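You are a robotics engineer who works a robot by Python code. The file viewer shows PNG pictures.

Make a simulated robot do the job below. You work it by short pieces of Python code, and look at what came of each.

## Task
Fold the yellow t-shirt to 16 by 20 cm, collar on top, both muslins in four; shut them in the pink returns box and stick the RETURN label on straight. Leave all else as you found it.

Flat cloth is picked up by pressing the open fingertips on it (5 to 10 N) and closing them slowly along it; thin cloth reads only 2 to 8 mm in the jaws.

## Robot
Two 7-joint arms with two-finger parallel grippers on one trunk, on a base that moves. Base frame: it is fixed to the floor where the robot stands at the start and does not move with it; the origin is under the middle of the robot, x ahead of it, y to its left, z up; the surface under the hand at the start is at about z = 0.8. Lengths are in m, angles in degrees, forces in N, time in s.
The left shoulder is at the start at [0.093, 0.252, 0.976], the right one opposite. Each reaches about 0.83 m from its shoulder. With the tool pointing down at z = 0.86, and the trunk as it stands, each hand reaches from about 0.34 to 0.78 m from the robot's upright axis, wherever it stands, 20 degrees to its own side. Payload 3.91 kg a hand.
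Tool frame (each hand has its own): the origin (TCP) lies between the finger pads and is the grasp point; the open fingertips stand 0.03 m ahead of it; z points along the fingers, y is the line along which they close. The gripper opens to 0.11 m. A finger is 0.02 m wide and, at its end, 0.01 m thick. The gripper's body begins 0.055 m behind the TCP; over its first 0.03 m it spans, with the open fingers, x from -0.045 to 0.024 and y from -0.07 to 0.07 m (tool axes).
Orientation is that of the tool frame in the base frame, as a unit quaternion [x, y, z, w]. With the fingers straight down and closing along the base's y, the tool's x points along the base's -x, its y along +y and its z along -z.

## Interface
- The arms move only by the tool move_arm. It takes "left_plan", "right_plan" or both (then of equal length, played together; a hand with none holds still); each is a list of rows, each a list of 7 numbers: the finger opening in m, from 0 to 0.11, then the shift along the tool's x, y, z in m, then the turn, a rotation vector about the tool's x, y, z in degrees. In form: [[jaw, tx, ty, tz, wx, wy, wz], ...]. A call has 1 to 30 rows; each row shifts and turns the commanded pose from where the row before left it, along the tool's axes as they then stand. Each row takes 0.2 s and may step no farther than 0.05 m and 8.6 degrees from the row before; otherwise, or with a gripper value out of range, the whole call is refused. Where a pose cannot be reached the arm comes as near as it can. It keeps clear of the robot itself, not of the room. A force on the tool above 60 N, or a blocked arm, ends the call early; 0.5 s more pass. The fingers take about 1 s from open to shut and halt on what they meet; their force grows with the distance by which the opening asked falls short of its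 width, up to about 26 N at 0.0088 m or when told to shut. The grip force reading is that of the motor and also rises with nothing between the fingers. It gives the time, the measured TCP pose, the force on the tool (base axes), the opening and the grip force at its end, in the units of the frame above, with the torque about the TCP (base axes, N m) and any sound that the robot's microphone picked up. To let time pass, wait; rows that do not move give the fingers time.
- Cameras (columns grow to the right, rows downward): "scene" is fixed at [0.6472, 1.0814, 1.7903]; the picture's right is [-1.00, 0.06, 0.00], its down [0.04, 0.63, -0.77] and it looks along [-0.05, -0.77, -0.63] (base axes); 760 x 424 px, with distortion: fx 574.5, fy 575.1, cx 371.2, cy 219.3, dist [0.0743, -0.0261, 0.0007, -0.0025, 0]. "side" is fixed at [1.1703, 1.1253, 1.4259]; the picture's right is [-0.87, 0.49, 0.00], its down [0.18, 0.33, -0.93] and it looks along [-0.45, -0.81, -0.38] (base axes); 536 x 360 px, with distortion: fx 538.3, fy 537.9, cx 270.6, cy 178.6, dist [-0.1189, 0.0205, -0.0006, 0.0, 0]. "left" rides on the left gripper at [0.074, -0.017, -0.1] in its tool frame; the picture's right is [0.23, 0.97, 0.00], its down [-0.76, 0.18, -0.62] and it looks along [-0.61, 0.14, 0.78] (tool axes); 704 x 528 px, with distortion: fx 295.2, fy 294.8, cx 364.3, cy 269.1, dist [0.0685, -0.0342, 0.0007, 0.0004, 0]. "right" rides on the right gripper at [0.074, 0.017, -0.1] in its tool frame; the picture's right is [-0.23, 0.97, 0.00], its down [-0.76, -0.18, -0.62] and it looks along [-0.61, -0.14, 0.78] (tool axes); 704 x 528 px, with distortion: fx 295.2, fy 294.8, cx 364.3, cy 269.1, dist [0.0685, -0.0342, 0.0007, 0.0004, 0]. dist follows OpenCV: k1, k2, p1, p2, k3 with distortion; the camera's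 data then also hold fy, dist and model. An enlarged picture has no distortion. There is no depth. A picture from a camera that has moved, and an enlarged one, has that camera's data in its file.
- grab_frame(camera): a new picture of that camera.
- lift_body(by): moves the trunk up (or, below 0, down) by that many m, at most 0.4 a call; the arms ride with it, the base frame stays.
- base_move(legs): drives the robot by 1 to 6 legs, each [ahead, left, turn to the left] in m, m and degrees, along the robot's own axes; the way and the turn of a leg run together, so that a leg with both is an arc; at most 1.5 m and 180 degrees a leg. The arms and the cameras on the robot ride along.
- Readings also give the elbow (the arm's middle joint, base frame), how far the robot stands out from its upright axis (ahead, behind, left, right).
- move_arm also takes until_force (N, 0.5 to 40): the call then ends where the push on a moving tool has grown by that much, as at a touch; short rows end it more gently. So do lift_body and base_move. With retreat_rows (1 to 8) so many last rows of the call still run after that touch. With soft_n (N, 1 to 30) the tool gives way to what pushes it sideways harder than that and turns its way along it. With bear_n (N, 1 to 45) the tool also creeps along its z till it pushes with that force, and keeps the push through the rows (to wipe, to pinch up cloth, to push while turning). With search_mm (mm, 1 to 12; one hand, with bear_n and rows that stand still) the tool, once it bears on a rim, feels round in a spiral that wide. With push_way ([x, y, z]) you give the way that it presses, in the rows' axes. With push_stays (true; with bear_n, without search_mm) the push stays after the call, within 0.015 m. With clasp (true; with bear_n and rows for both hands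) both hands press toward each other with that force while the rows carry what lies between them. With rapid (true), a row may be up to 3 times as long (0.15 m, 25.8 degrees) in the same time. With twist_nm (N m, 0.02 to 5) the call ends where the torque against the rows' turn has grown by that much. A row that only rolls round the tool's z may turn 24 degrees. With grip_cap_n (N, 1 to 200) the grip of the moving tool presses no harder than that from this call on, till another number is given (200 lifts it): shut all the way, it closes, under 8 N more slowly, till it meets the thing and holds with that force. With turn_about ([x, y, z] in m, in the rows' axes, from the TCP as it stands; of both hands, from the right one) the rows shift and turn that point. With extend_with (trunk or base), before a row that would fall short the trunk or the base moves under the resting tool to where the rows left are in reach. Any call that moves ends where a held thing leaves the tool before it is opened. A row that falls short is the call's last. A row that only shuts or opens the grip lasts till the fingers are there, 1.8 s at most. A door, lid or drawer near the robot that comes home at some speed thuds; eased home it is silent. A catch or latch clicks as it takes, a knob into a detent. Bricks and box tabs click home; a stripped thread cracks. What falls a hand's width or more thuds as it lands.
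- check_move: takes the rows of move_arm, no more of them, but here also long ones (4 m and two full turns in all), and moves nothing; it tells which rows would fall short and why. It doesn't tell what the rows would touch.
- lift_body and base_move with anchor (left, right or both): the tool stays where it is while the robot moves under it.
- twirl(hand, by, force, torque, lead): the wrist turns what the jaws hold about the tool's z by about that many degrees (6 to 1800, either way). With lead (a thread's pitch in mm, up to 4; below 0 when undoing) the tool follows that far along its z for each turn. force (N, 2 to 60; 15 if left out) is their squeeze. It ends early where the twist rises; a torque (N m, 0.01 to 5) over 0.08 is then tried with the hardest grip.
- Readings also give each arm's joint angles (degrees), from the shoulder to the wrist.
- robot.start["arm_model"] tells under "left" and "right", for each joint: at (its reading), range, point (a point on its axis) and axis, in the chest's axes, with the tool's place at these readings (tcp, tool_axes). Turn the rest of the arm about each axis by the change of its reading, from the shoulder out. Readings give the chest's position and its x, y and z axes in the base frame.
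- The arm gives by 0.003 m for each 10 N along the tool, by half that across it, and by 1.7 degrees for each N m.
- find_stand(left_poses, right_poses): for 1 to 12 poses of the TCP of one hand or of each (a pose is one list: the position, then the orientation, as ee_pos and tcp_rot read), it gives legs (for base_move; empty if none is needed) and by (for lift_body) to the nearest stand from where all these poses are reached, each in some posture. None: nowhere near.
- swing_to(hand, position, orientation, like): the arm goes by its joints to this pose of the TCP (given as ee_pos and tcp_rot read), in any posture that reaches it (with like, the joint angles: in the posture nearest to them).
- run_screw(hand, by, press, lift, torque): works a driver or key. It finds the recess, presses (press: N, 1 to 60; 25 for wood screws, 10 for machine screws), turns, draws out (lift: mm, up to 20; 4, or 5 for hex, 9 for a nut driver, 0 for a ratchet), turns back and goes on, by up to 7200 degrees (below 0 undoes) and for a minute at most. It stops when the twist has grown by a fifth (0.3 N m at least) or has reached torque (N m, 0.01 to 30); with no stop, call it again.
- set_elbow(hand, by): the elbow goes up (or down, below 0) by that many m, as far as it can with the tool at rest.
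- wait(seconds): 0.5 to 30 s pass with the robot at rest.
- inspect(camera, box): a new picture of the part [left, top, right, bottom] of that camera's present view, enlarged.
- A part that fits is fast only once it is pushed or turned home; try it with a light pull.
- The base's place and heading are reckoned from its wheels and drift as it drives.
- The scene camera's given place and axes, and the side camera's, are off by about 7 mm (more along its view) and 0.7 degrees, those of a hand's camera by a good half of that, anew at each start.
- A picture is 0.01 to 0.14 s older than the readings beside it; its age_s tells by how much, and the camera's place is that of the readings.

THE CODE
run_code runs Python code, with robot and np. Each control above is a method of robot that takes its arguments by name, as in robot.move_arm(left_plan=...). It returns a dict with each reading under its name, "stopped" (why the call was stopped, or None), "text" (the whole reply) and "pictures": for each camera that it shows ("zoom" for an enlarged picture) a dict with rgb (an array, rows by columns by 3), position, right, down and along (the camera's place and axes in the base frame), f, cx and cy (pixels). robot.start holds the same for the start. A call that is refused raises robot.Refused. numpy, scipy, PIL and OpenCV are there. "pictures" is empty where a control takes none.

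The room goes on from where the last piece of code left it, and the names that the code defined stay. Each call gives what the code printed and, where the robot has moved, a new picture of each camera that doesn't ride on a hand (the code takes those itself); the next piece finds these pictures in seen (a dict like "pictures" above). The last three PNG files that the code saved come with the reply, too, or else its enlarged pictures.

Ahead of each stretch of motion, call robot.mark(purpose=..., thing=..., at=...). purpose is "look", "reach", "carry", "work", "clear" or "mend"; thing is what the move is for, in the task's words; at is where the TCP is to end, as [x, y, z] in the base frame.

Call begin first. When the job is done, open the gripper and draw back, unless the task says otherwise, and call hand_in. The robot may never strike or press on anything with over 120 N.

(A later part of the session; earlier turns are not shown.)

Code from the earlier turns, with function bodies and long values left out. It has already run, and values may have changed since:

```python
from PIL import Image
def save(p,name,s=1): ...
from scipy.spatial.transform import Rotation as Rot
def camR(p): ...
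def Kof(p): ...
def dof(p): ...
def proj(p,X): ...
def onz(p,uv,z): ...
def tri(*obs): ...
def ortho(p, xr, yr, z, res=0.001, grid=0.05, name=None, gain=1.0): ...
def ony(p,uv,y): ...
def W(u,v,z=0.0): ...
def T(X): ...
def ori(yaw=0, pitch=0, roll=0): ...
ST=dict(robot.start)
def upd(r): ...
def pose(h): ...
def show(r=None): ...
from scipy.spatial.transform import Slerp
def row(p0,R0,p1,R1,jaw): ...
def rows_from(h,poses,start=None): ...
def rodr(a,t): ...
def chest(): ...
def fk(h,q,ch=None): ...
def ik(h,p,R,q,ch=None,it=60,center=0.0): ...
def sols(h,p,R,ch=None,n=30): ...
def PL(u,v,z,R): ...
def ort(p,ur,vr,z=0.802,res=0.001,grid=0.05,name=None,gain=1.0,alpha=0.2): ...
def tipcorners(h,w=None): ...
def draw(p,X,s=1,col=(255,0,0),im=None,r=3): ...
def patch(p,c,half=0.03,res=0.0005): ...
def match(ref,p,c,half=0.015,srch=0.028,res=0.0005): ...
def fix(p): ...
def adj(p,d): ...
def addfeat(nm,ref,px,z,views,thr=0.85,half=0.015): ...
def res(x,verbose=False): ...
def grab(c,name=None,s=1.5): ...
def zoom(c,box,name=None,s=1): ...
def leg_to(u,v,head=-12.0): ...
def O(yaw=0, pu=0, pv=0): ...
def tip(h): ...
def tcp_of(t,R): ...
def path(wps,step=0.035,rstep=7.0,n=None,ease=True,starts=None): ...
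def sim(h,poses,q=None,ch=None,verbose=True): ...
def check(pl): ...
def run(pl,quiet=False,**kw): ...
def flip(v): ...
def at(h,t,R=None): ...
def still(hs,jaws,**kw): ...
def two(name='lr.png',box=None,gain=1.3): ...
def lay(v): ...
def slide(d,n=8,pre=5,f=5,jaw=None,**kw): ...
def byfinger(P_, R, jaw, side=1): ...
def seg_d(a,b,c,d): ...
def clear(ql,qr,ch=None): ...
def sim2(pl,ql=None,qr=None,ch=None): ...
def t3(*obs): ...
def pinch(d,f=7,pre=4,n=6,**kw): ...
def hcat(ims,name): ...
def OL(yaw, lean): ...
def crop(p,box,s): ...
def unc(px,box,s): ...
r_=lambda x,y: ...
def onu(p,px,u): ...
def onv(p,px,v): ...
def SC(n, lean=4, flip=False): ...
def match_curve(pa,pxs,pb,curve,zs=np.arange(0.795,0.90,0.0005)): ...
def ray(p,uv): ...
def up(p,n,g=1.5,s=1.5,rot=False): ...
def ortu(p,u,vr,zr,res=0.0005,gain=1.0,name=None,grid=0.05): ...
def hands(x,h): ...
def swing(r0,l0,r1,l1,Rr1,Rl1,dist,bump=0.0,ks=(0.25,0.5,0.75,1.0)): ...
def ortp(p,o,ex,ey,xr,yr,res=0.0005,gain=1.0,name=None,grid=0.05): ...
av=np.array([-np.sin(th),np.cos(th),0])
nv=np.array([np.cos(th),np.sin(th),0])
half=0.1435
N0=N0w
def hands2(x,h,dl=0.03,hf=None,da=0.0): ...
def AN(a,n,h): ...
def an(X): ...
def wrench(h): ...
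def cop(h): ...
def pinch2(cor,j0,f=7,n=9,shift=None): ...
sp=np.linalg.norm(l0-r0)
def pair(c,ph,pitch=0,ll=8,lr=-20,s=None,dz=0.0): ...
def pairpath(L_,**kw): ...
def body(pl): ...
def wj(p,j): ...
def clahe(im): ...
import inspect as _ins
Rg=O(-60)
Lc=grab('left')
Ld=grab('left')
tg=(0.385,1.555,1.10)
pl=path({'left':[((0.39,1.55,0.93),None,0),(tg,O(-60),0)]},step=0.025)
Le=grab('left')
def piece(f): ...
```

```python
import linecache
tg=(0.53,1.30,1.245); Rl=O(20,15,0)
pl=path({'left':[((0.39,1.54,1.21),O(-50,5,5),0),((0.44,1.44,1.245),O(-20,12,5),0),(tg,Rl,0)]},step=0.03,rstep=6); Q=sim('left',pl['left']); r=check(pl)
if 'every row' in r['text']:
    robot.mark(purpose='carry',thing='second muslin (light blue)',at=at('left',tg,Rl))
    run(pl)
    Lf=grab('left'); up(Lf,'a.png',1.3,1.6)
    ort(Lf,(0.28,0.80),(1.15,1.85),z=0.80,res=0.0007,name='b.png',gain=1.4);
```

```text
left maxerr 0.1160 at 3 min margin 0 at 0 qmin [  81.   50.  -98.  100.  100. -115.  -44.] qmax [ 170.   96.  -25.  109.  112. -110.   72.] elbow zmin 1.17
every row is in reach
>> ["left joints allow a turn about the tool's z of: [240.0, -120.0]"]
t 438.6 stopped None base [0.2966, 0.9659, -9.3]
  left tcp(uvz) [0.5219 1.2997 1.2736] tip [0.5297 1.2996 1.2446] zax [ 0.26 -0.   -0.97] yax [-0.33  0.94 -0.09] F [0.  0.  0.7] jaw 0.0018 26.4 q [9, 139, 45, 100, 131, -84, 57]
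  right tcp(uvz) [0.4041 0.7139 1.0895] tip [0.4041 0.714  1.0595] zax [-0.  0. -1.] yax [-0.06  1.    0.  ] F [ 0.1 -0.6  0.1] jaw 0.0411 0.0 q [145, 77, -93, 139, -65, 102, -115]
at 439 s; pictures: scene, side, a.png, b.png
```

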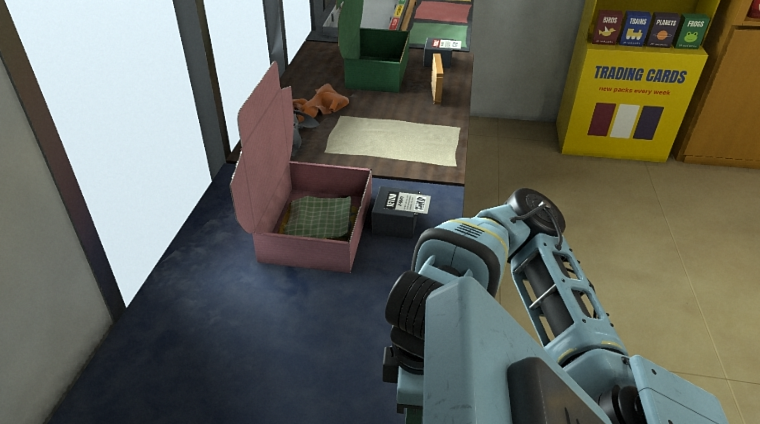

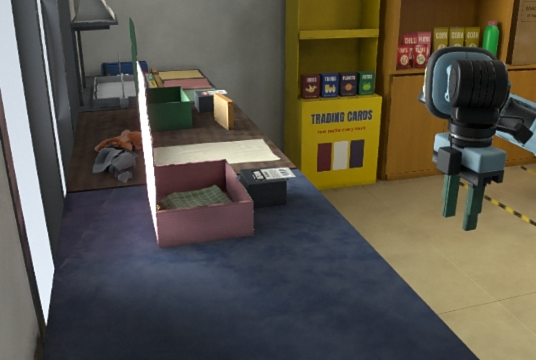

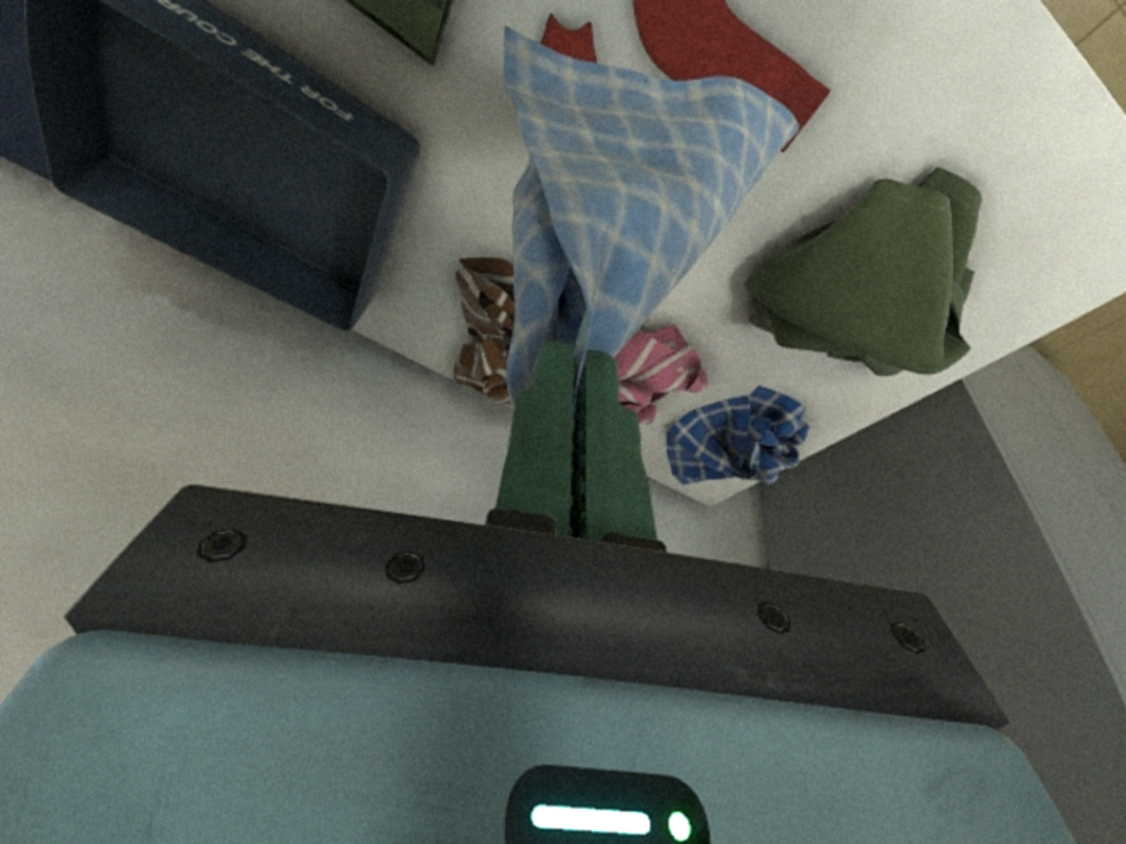

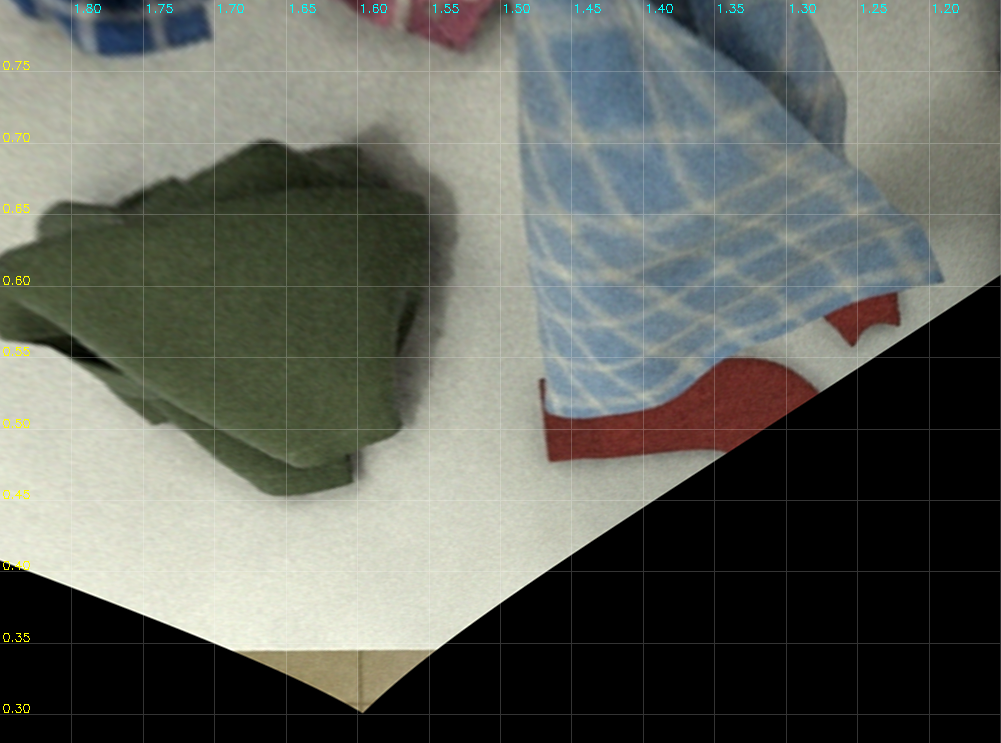

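```python
leg=leg_to(0.10,0.44); print(leg, ST['stands out'], T(ST['left_elbow']))
robot.mark(purpose='carry',thing='second muslin (light blue)',at=at('left',(0.555,0.71,1.245)))
r=upd(robot.base_move(legs=[leg])); show(); print(T(np.r_[ST['robot x, y, heading'][:2],0]))
L,R=two()
Sa=grab('side'); up(Sa,'a.png',1.1,2.0);
```

```text
[-0.0026455415785467755, -0.5666067361042557, -2.6999999999999993] [0.48, 0.28, 0.54, 0.64] [0.22043053 1.46882749 1.4018    ]
t 445.5 stopped None base [0.1965, 0.4236, -11.2]
  left tcp(uvz) [0.5453 0.7319 1.2733] tip [0.553  0.7315 1.2443] zax [ 0.26 -0.01 -0.97] yax [-0.29  0.95 -0.09] F [-0.   0.2  0.5] jaw 0.0018 26.5 q [9, 139, 45, 100, 131, -84, 57]
  right tcp(uvz) [0.4061 0.1507 1.0895] tip [0.4061 0.1508 1.0595] zax [-0.  0. -1.] yax [-0.02  1.    0.  ] F [-0.1 -0.2  0.4] jaw 0.0411 0.1 q [145, 77, -93, 139, -65, 102, -115]
[0.10413461 0.45519797 0.        ]
at 448 s; pictures: scene, side, lr.png, a.png
```

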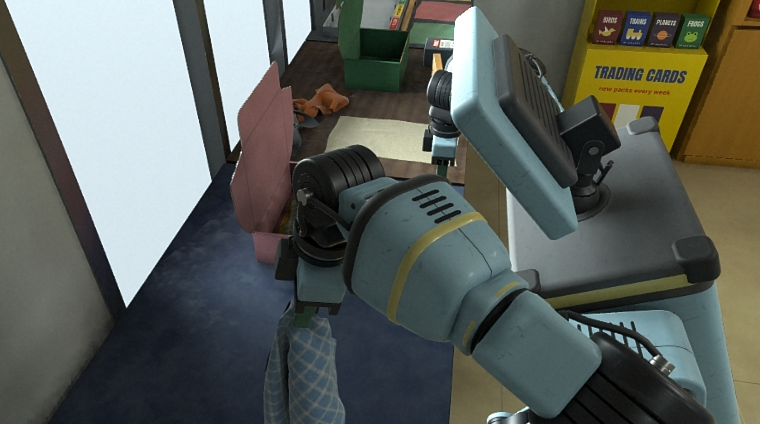

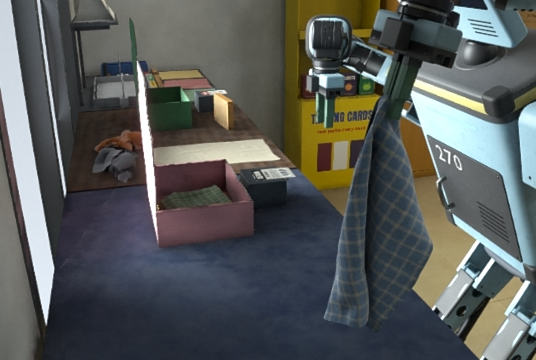

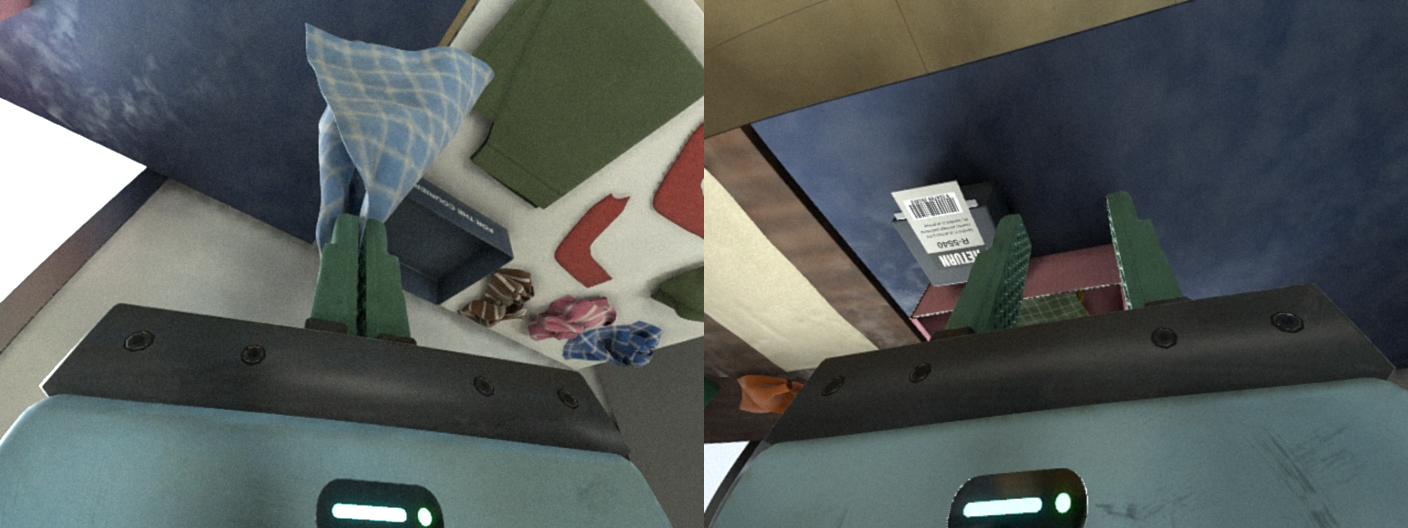

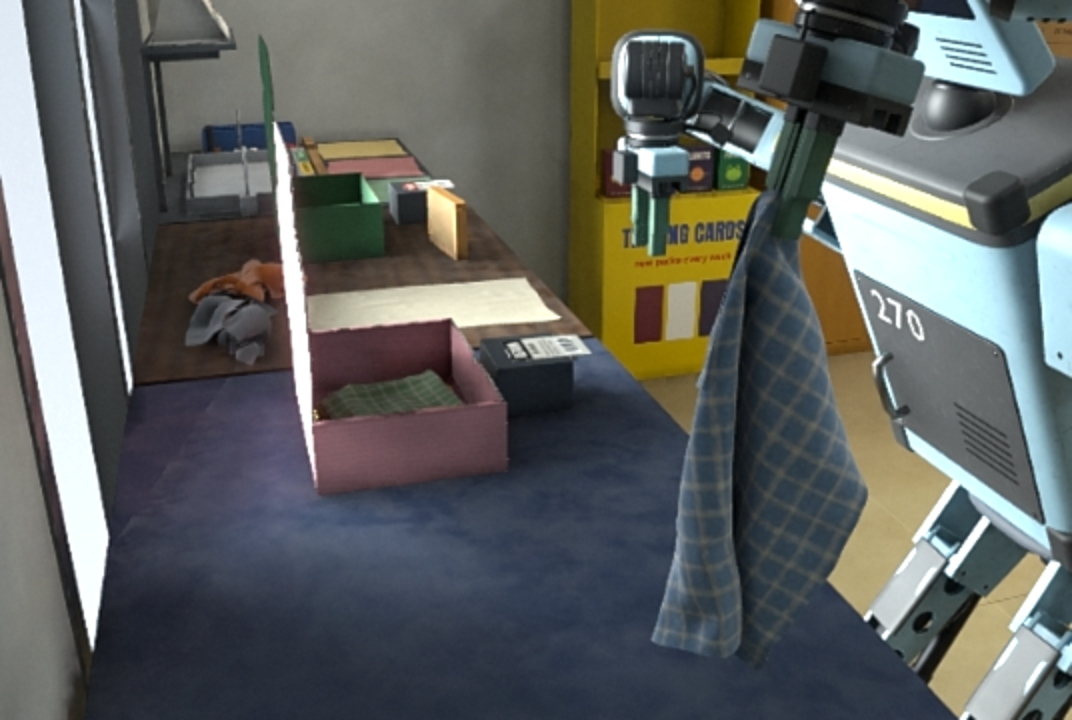

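```python
for z in(1.12,1.10,1.09,1.08,1.06):
    X=T(onz(L,(306,23),z)); print(X.round(3),np.linalg.norm(X-tip('left')).round(3),(X-tip('left')).round(3), proj(Sa,W(*X))*2)
zl=zoom('left',(270,0,510,180)); up(zl,'a.png',1.3,1.4)
for z in(1.08,1.06,1.04,1.02):
    X=T(onz(L,(494,72),z)); print(X.round(3),np.linalg.norm(X-tip('left')).round(3),(X-tip('left')).round(3), proj(Sa,W(*X))*2)
tl=np.array((0.69,0.545,1.215)); Rl=O(15,18,-8)
az=62; Rr=OL(az-180,-80); zz=T(Rr.apply([0,0,1])); pre=tl+[-0.03,-0.05,-0.14]-0.09*zz
pl=path({'left':[((0.63,0.66,1.235),O(18,17,-4),0),(tl,Rl,0)],'right':[((0.53,0.24,1.06),OL(-70,-35),0.035),(pre,Rr,0.032)]},step=0.03,rstep=7); print(len(pl['left'])); sim2(pl); r=check(pl)
```

```text
[0.53  0.659 1.12 ] 0.146 [-0.023 -0.073 -0.124] [750.81282029 357.0100819 ]
[0.537 0.656 1.1  ] 0.164 [-0.016 -0.076 -0.144] [739.46711089 380.19316651]
[0.54  0.654 1.09 ] 0.173 [-0.013 -0.077 -0.154] [733.86589336 391.61632624]
[0.544 0.653 1.08 ] 0.183 [-0.009 -0.079 -0.164] [728.31238734 402.92788918]
[0.55  0.649 1.06 ] 0.202 [-0.003 -0.082 -0.184] [717.34824847 425.21839944]
[0.495 0.789 1.08 ] 0.183 [-0.058  0.057 -0.164] [877.577813  471.1036994]
[0.498 0.795 1.06 ] 0.203 [-0.055  0.064 -0.184] [875.74632902 501.49380379]
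[0.501 0.802 1.04 ] 0.222 [-0.052  0.071 -0.204] [873.85654759 531.76293466]
[0.504 0.809 1.02 ] 0.242 [-0.049  0.078 -0.224] [871.91013532 561.89461379]
22
left maxerr 0.1207 at 21 min margin 0 at 14 qmin [-32. 136.  53.  75. 108. -91.  60.] qmax [  3. 147.  86. 100. 126. -88.  70.] elbow zmin 1.31
right maxerr 0.0000 at 20 min margin 6 at 0 qmin [  96.   54.  -86.  107. -117.   16. -113.] qmax [138.  76. -72. 138. -52. 103.  19.] elbow zmin 1.09
clear min 0.260 at 21 of 22
left hand would fall short: row 15, 16, 17, 18, 19, 20, 21, 22 (row 15: joint 2 at its end (1 is at the shoulder); short by 0.005 m and 0.0 degrees; another posture of the arm reaches the last pose; with extend_with the robot looks for a place from which the rows are in reach)
at 448 s; pictures: scene, side, a.png
```

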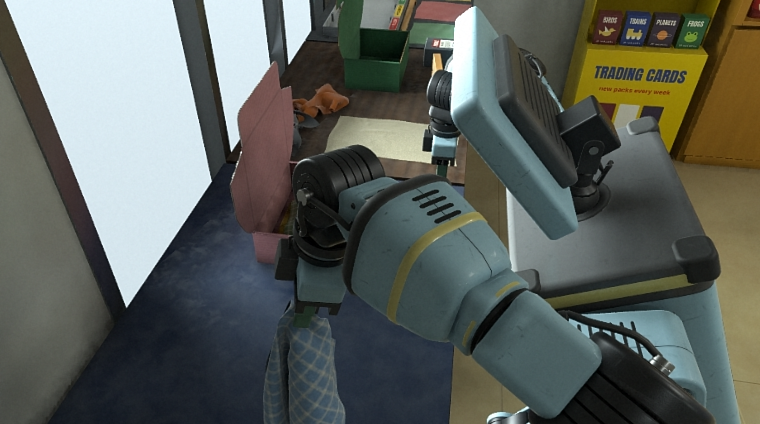

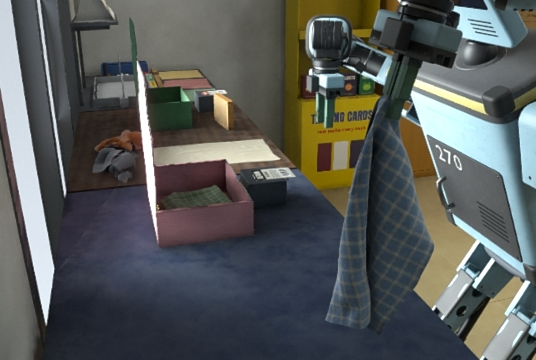

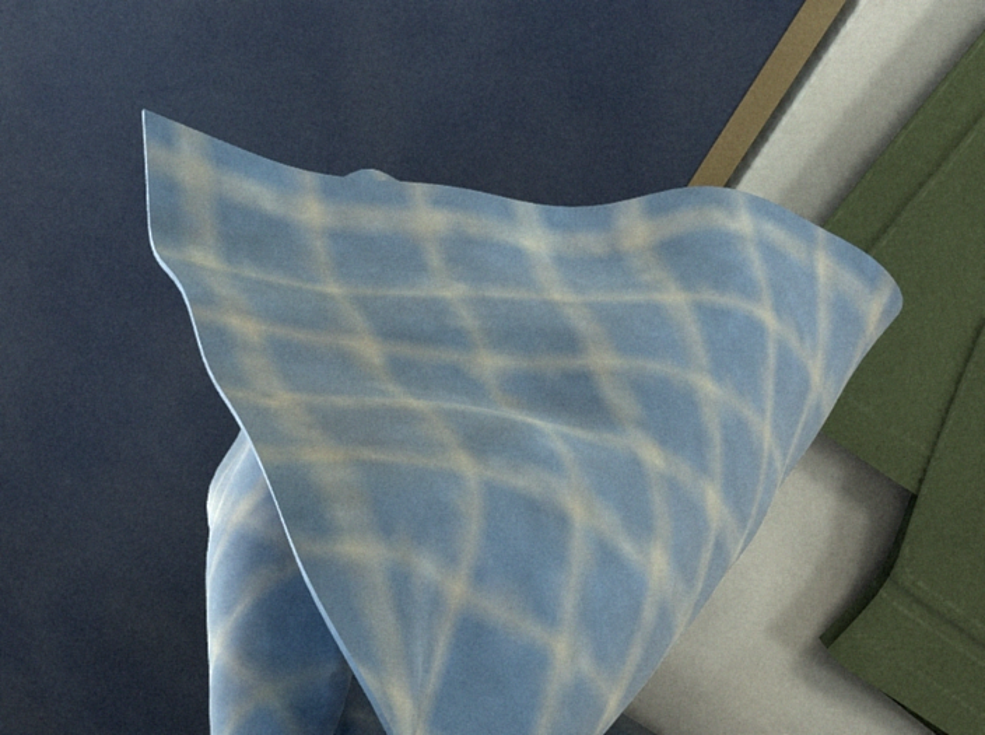

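```python
for tl,Rl in [((0.62,0.68,1.19),O(20,25,-10)),((0.62,0.66,1.19),O(20,25,-25)),((0.60,0.68,1.19),O(20,20,-15)),((0.64,0.64,1.18),O(20,25,-20))]:
    tl=np.array(tl); az=78; Rr=OL(az-180,-80); zz=T(Rr.apply([0,0,1])); pre=tl+[-0.012,-0.07,-0.145]-0.08*zz
    pl=path({'left':[((tl+tip('left'))/2,Slerp([0,1],Rot.concatenate([pose('left')[1],Rl]))(0.5),0),(tl,Rl,0)],'right':[((0.52,0.30,1.05),OL(-65,-35),0.035),(pre,Rr,0.032)]},step=0.03,rstep=7); print(len(pl['left'])); sim2(pl); r=check(pl)
```

```text
21
left maxerr 0.0000 at 1 min margin 11 at 0 qmin [-16. 132.  52. 101. 110. -89.  61.] qmax [  4. 136.  68. 105. 126. -74.  73.] elbow zmin 1.33
right maxerr 0.0000 at 20 min margin 6 at 0 qmin [  99.   37.  -86.  110.  -89.   13. -113.] qmax [138.  76. -74. 138. -54. 103. -12.] elbow zmin 1.09
clear min 0.182 at 20 of 21
every row is in reach
21
left maxerr 0.0000 at 1 min margin 11 at 0 qmin [-20. 126.  52. 101. 116. -89.  61.] qmax [  4. 136.  71. 106. 126. -65.  70.] elbow zmin 1.30
right maxerr 0.0000 at 1 min margin 6 at 0 qmin [  98.   40.  -86.  110.  -82.   14. -113.] qmax [138.  76. -74. 138. -54. 102. -20.] elbow zmin 1.08
clear min 0.183 at 20 of 21
every row is in reach
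21
left maxerr 0.0000 at 6 min margin 11 at 0 qmin [-16. 129.  52. 101. 117. -89.  61.] qmax [  4. 136.  69. 105. 126. -76.  71.] elbow zmin 1.32
right maxerr 0.0000 at 20 min margin 6 at 0 qmin [  99.   38.  -86.  110. -103.   14. -113.] qmax [138.  76. -74. 138. -54. 103.   1.] elbow zmin 1.08
clear min 0.183 at 20 of 21
every row is in reach
21
left maxerr 0.0000 at 7 min margin 11 at 0 qmin [-23. 132.  52. 100. 112. -89.  61.] qmax [  3. 136.  72. 103. 126. -66.  73.] elbow zmin 1.31
right maxerr 0.0000 at 8 min margin 6 at 0 qmin [  94.   41.  -86.  109.  -69.   19. -112.] qmax [138.  76. -73. 138. -54. 102. -36.] elbow zmin 1.06
clear min 0.183 at 20 of 21
every row is in reach
at 448 s; pictures: scene, side
```

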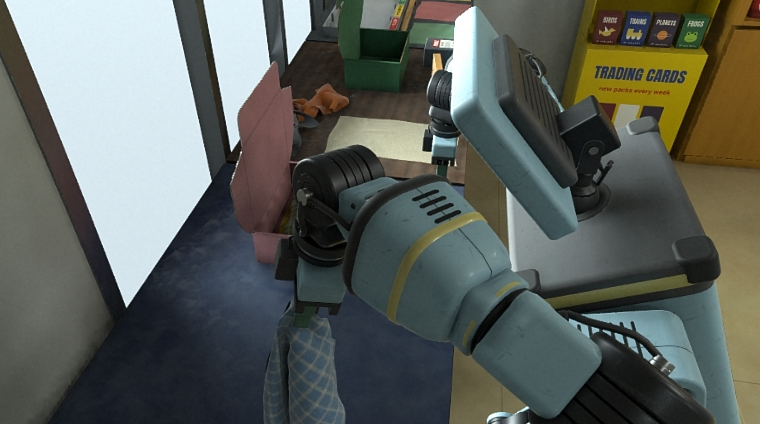

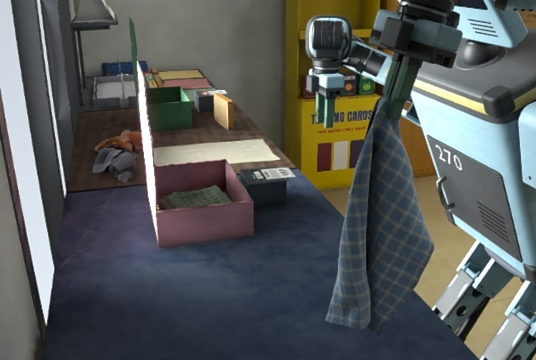

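```python
tl=np.array((0.635,0.655,1.19)); Rl=O(-5,22,-15); az=76; Rr=OL(az-180,-84); zz=T(Rr.apply([0,0,1])); pre=tl+[-0.043,-0.064,-0.145]-0.065*zz
pl=path({'left':[((tl+tip('left'))/2,Slerp([0,1],Rot.concatenate([pose('left')[1],Rl]))(0.5),0),(tl,Rl,0)],'right':[((0.52,0.30,1.05),OL(-65,-38),0.035),(pre,Rr,0.034)]},step=0.03,rstep=7); print(len(pl['left'])); sim2(pl); r=check(pl)
if 'every row' in r['text']:
    robot.mark(purpose='reach',thing='second muslin, first corner',at=at('right',pre,Rr))
    run(pl); L,R=two(); Sa=zoom('side',(230,70,470,330)); up(Sa,'a.png',1.1,2.0);
```

```text
21
left maxerr 0.0000 at 4 min margin 11 at 0 qmin [-22. 133.  53.  99. 114. -89.  47.] qmax [  3. 136.  72. 101. 126. -74.  61.] elbow zmin 1.32
right maxerr 0.0000 at 19 min margin 6 at 0 qmin [  92.   38.  -89.  109. -110.    6. -113.] qmax [138.  76. -74. 138. -52. 103.   3.] elbow zmin 1.05
clear min 0.180 at 20 of 21
every row is in reach
>> ["left joints allow a turn about the tool's z of: [220.0, -140.0]", "right joints allow a turn about the tool's z of: [360.0, -170.0]"]
t 452.9 stopped None base [0.1964, 0.4234, -11.3]
  left tcp(uvz) [0.6235 0.6613 1.2172] tip [0.6346 0.6537 1.1904] zax [ 0.37 -0.25 -0.89] yax [ 0.13  0.97 -0.22] F [-0.1 -0.1  0.5] jaw 0.0018 25.9 q [-10, 139, 56, 99, 123, -65, 42]
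  right tcp(uvz) [0.5697 0.4991 1.0551] tip [0.5771 0.528  1.0519] zax [ 0.25  0.96 -0.11] yax [ 0.97 -0.25 -0.  ] F [0.2 0.1 0.3] jaw 0.0351 0.0 q [110, 39, -99, 117, -42, -5, -56]
at 454 s; pictures: scene, side, lr.png, a.png
```

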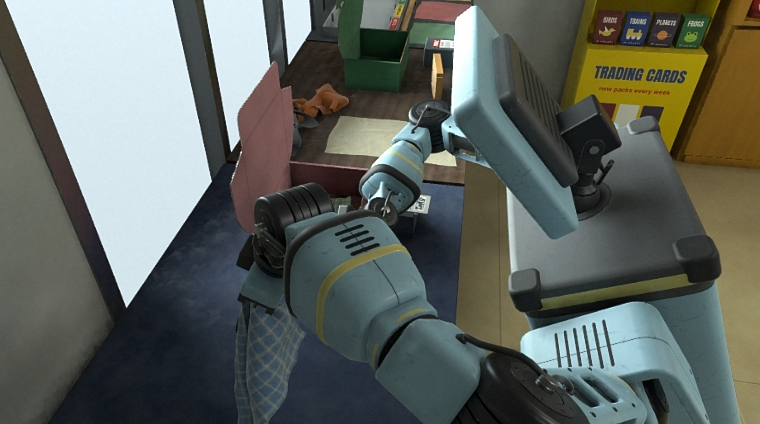

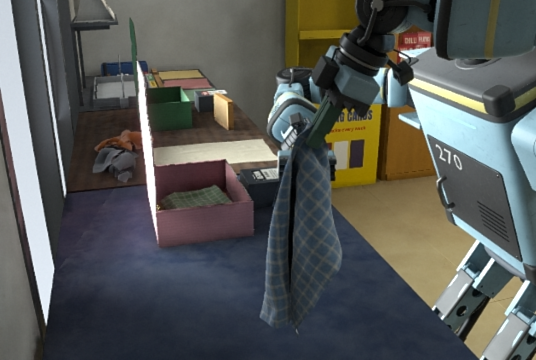

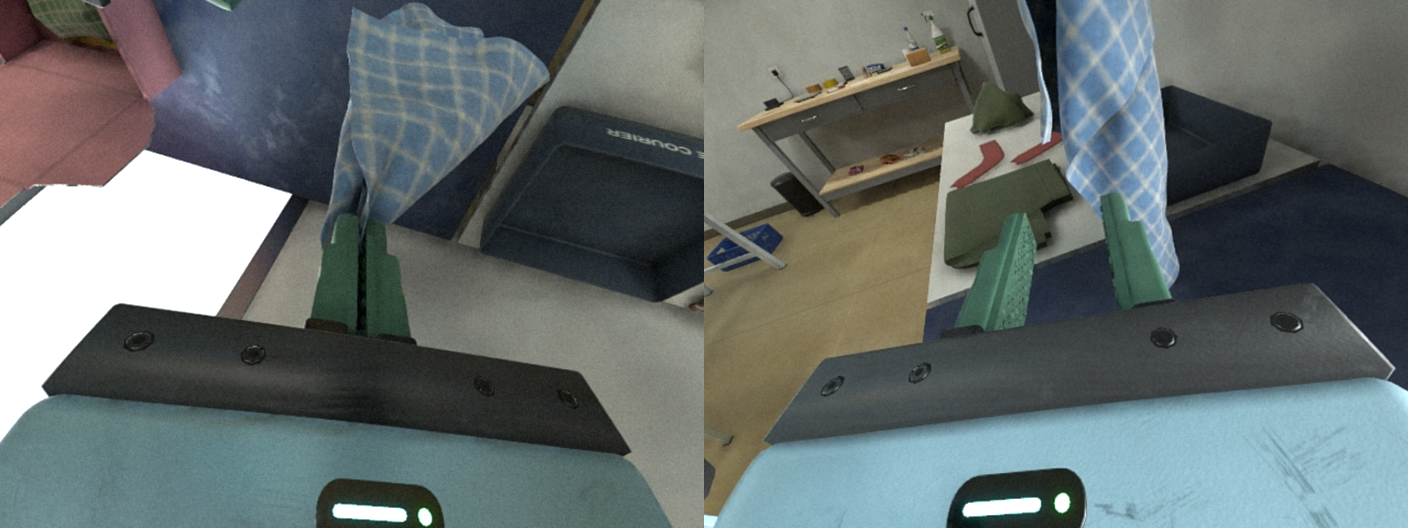

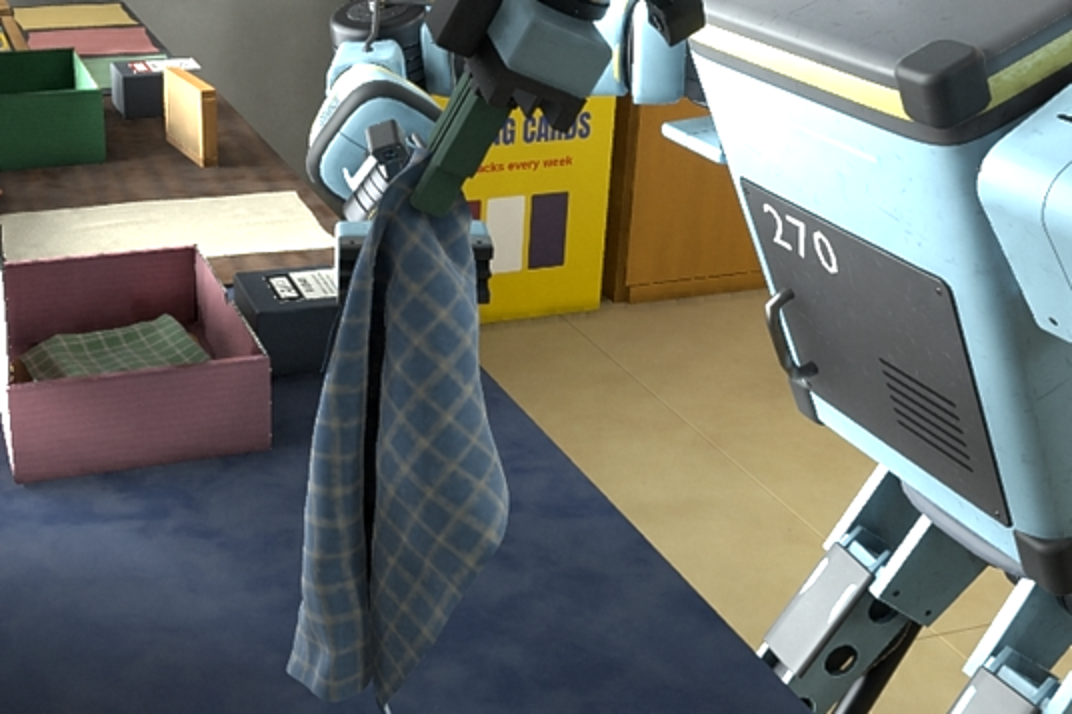

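```python
Zl=zoom('left',(300,0,500,150)); Zr=zoom('right',(270,20,470,170))
up(Zl,'a.png',1.2,1.4); up(Zr,'b.png',1.2,1.4)
t3((L,(352,8)),(R,(1044-704,143)))
```

```text
[0.5895 0.6063 1.0618] [0.0035, 0.0035]
at 454 s; pictures: a.png, b.png
```

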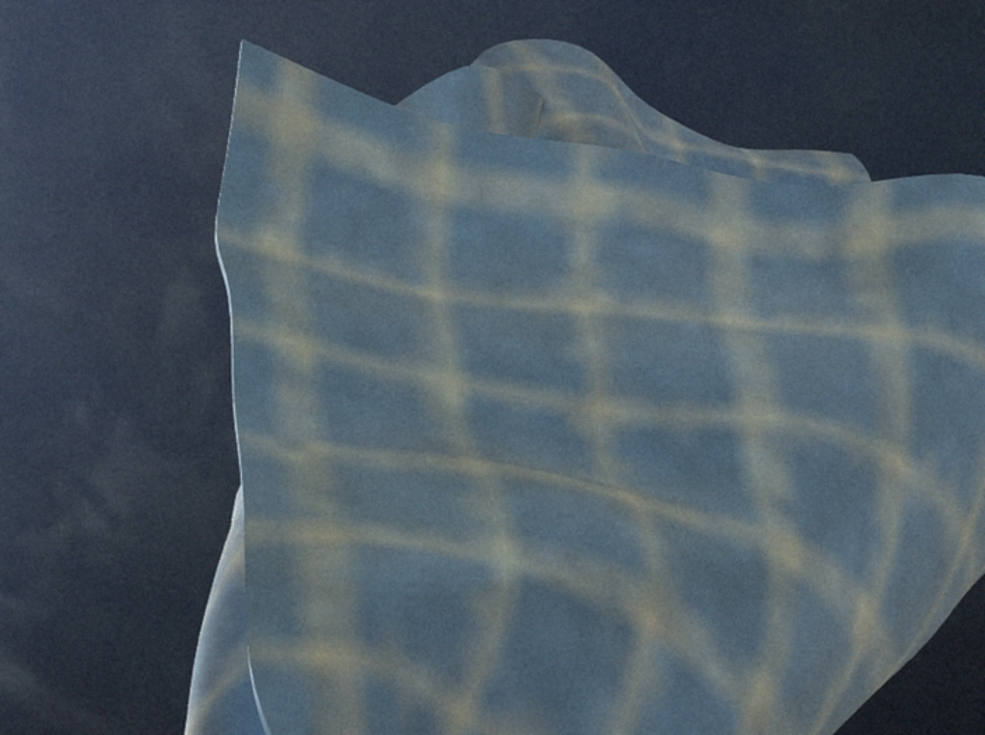

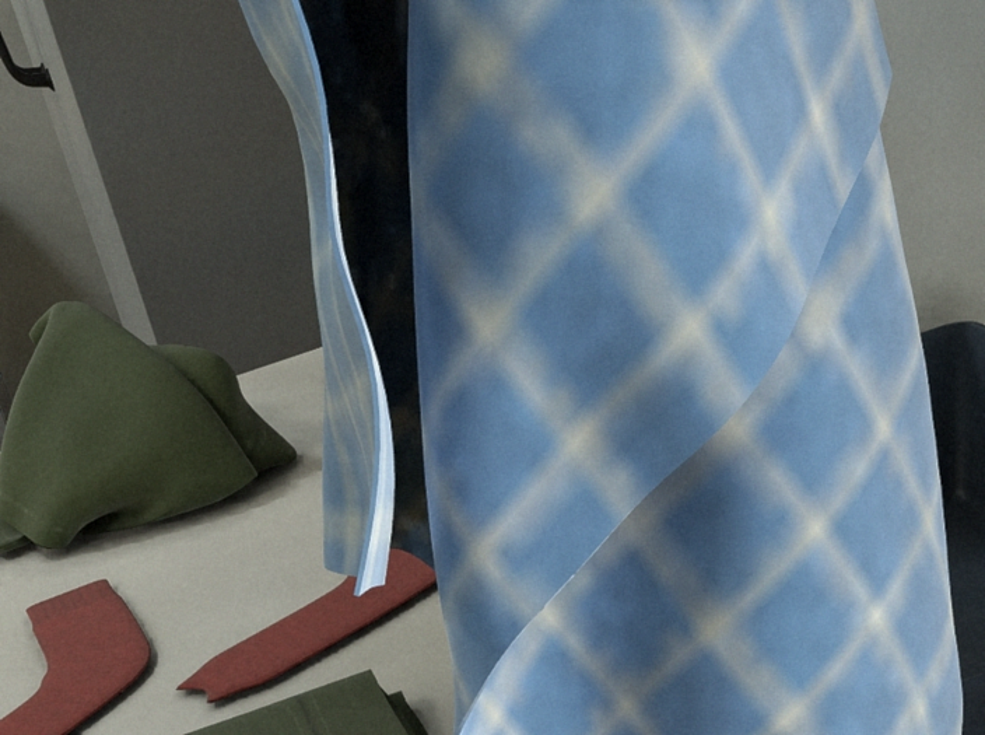

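```python
A=t3((Zl,np.array((242,40))/1.4),(Zr,np.array((356,596))/1.4))
cur=np.array([(356,596),(372,540),(382,450),(372,360),(345,270),(330,200),(325,100),(300,0)])/1.4
match_curve(Zl,np.array([(230,130),(216,235),(232,330),(238,440),(245,535),(250,660)])/1.4,Zr,cur,zs=np.arange(1.03,1.2,0.0005))
print('R cam',T(R['position']).round(3),'L cam',T(L['position']).round(3))
for px in[(437,600),(420,350),(408,50)]:
    d=ray(Zr,np.array(px)/1.4)[0]
    for s in(0.19,0.21,0.23,0.25,0.27):
        X=Zr['position']+d*s; print(px,T(X).round(3),(proj(Zl,X)*1.4).round(),proj(L,X).round())
```

```text
[0.5899 0.604  1.062 ] [0.003, 0.003]
[164.28571429  92.85714286] [0.5963 0.6077 1.0775] px err 0.5 [273. 311.]
[154.28571429 167.85714286] [0.5978 0.6135 1.099 ] px err 0.5 [239. 164.]
[165.71428571 235.71428571] [0.6013 0.6195 1.1105] px err 0.9 [231.  71.]
[170.         314.28571429] [0.6069 0.6241 1.121 ] px err 33.2 [240. -22.]
[175.         382.14285714] [0.616  0.6261 1.1235] px err 92.7 [285. -59.]
[178.57142857 471.42857143] [0.6281 0.6289 1.1285] px err 179.6 [ 344. -124.]
R cam [0.565 0.406 1.136] L cam [0.514 0.675 1.279]
(437, 600) [0.594 0.581 1.066] [54. 18.] [310.   2.]
(437, 600) [0.597 0.599 1.059] [213.  57.] [342.  11.]
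(437, 600) [0.6   0.617 1.052] [365.  95.] [374.  19.]
(437, 600) [0.603 0.636 1.044] [509. 131.] [403.  26.]
(437, 600) [0.606 0.654 1.037] [647. 166.] [432.  33.]
(420, 350) [0.6   0.587 1.09 ] [ 33. 170.] [305.  34.]
(420, 350) [0.603 0.606 1.086] [197. 224.] [339.  46.]
(420, 350) [0.607 0.626 1.081] [355. 275.] [372.  57.]
(420, 350) [0.611 0.645 1.076] [507. 325.] [402.  67.]
(420, 350) [0.614 0.664 1.071] [652. 372.] [432.  77.]
(408, 50) [0.606 0.591 1.116] [-23. 335.] [294.  69.]
(408, 50) [0.61  0.61  1.113] [145. 406.] [329.  84.]
(408, 50) [0.615 0.63  1.111] [307. 474.] [362.  98.]
(408, 50) [0.619 0.649 1.109] [463. 540.] [393. 112.]
(408, 50) [0.623 0.668 1.107] [614. 603.] [424. 125.]
at 454 s; pictures: none, as the robot has not moved
```

```python
def rpt(p,px,v):
    d=T(ray(p,px)[0]); c=T(p['position']); return c+d*(v-c[1])/d[1]
for px in[(356,596),(380,520),(390,450),(372,360)]: print(rpt(Zr,np.array(px)/1.4,0.608).round(4))
az=85; Rr=OL(az-180,-88); zz=T(Rr.apply([0,0,1]))
g=np.array([0.5915,0.626,1.078]); pre=g-0.036*zz
pl=path({'right':[(pre,Rr,0.02)]},step=0.018,rstep=4); sim('right',pl['right'])
robot.mark(purpose='reach',thing='second muslin, first corner',at=at('right',g,Rr))
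run(pl)
Zr2=zoom('right',(250,70,490,250)); up(Zr2,'b.png',1.2,1.4); Zl2=zoom('left',(260,0,500,180)); up(Zl2,'a.png',1.2,1.4);
```

```text
[0.5875 0.608  1.0594]
[0.5934 0.608  1.0677]
[0.5969 0.608  1.0754]
[0.5975 0.608  1.0858]
right maxerr 0.0000 at 1 min margin 28 at 0 qmin [ 99.  27. -97. 103. -46.  -4. -58.] qmax [109.  38. -81. 116. -42.  12. -56.] elbow zmin 1.07
>> ["right joints allow a turn about the tool's z of: [330.0, -130.0]"]
t 455.6 stopped None base [0.1965, 0.4234, -11.3]
  left tcp(uvz) [0.6236 0.6617 1.217 ] tip [0.6348 0.6541 1.1902] zax [ 0.37 -0.25 -0.89] yax [ 0.13  0.97 -0.22] F [-0.   0.1  0.5] jaw 0.0018 26.2 q [-10, 139, 56, 99, 123, -65, 41]
  right tcp(uvz) [0.5854 0.5591 1.0797] tip [0.5879 0.589  1.0787] zax [ 0.08  1.   -0.03] yax [ 1.   -0.08  0.  ] F [0.1 0.1 0.5] jaw 0.0213 0.0 q [99, 27, -82, 103, -44, 12, -60]
at 456 s; pictures: scene, side, b.png, a.png
```

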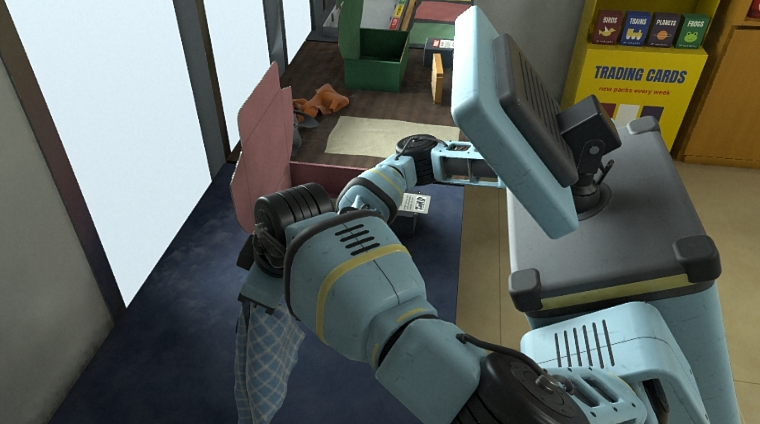

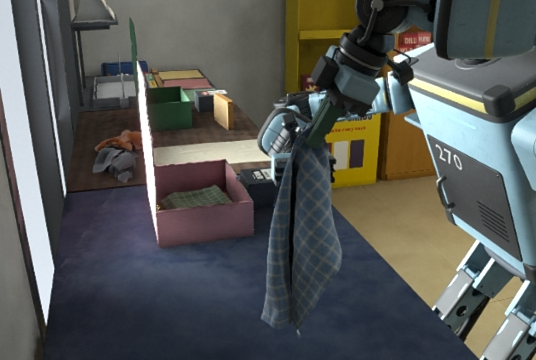

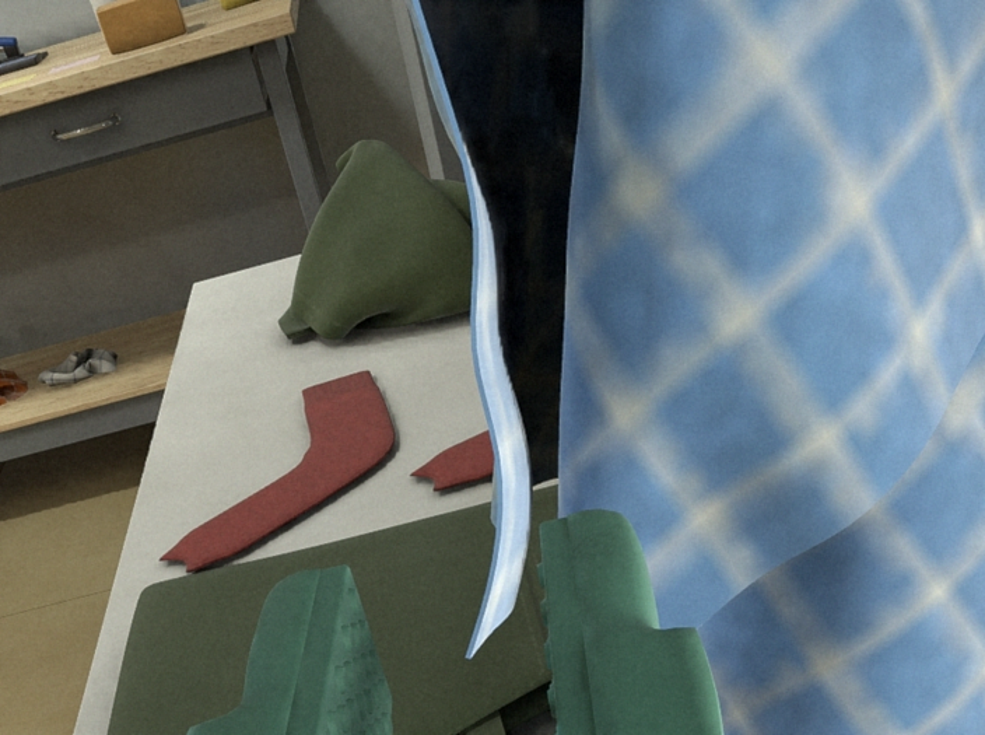

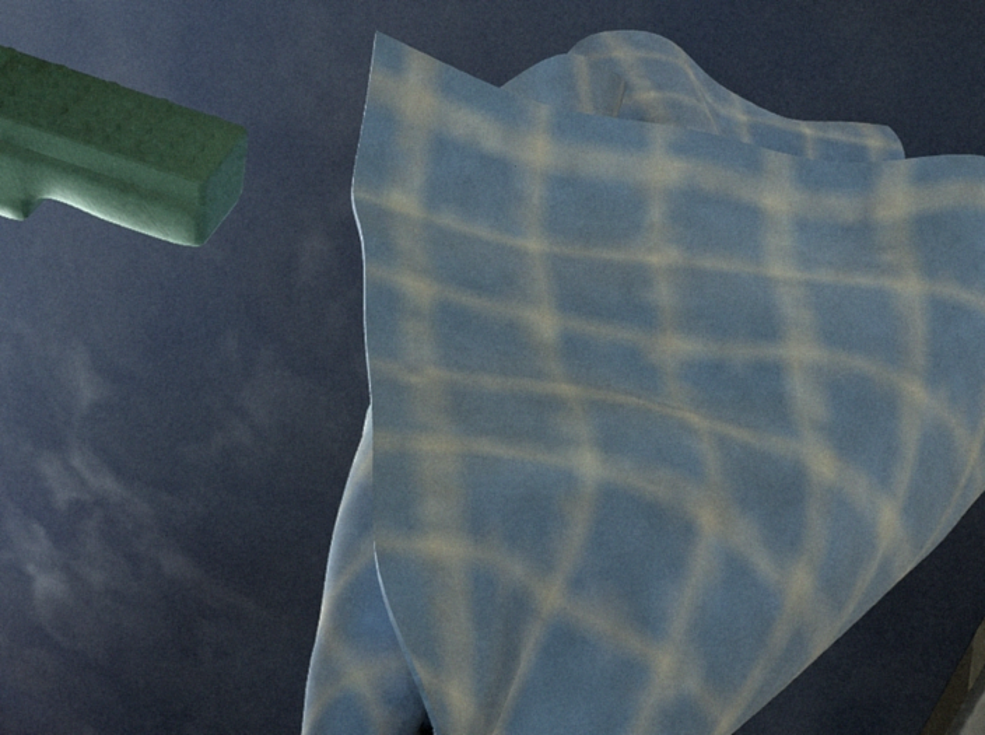

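```python
A2=t3((Zr,np.array((356,596))/1.4),(Zr2,np.array((468,657))/1.4))
t3((Zl2,np.array((376,32))/1.4),(Zr2,np.array((468,657))/1.4))
p_,R_=pose('right')
def tl_(X): return (R_.inv().apply(W(*X)-p_)-[0,0,0.03]).round(4)
print(tl_(A2))
for px,v in[((468,657),0.606),((513,610),0.625),((528,480),0.62),((525,430),0.62),((560,500),0.63),((560,400),0.63)]: print(px,tl_(rpt(Zr2,np.array(px)/1.4,v)))
print((proj(Zr2,p_+R_.apply([0.007,0.0106,0.03]))*1.4).round(),(proj(Zr2,p_+R_.apply([0.007,-0.0106,0.03]))*1.4).round())
print((proj(Zl2,p_+R_.apply([0.0,0.0106,0.03]))*1.4).round())
```

```text
[0.5869 0.6076 1.06  ] [0.0007, 0.0007]
[0.5892 0.6052 1.0631] [0.0028, 0.0028]
[-0.0181 -0.0027  0.019 ]
(468, 657) [-0.0167 -0.0029  0.0173]
(513, 610) [-0.022   0.003   0.0371]
(528, 480) [0.0004 0.0097 0.0319]
(525, 430) [0.0075 0.0107 0.0318]
(560, 500) [-0.0085  0.0132  0.0425]
(560, 400) [0.0064 0.0159 0.0423]
[535. 542.] [357. 580.]
[227. 101.]
at 456 s; pictures: none, as the robot has not moved
```

```python
g=tip('right')+T(R_.apply([-0.002,0.002,0.038]))
robot.mark(purpose='reach',thing='second muslin, first corner',at=at('right',g))
pl=path({'right':[(g,None,0.021)]},step=0.013); run(pl,quiet=True)
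Zr3=zoom('right',(250,70,490,250))
r=pinch({'right':(0,0,0)},f=0,n=2)
Zr4=zoom('right',(250,70,490,250)); Image.fromarray(np.hstack([up(Zr3,None,1.2,1.0),up(Zr4,None,1.2,1.0)])).save('b.png'); Zl3=zoom('left',(260,0,500,180)); up(Zl3,'a.png',1.2,1.2);
```

```text
>> ["right joints allow a turn about the tool's z of: [330.0, -130.0]"]
t 458.7 stopped None base [0.1965, 0.4234, -11.2]
  left tcp(uvz) [0.6235 0.6618 1.217 ] tip [0.6346 0.6542 1.1902] zax [ 0.37 -0.25 -0.89] yax [ 0.13  0.97 -0.22] F [0.2 0.2 0.6] jaw 0.0018 26.0 q [-10, 139, 56, 99, 123, -65, 41]
  right tcp(uvz) [0.5908 0.5976 1.0766] tip [0.5933 0.6275 1.0755] zax [ 0.08  1.   -0.04] yax [ 1.   -0.08  0.  ] F [0.  0.  0.4] jaw 0.0018 25.7 q [100, 21, -83, 98, -45, 10, -59]
at 459 s; pictures: scene, side, b.png, a.png
```

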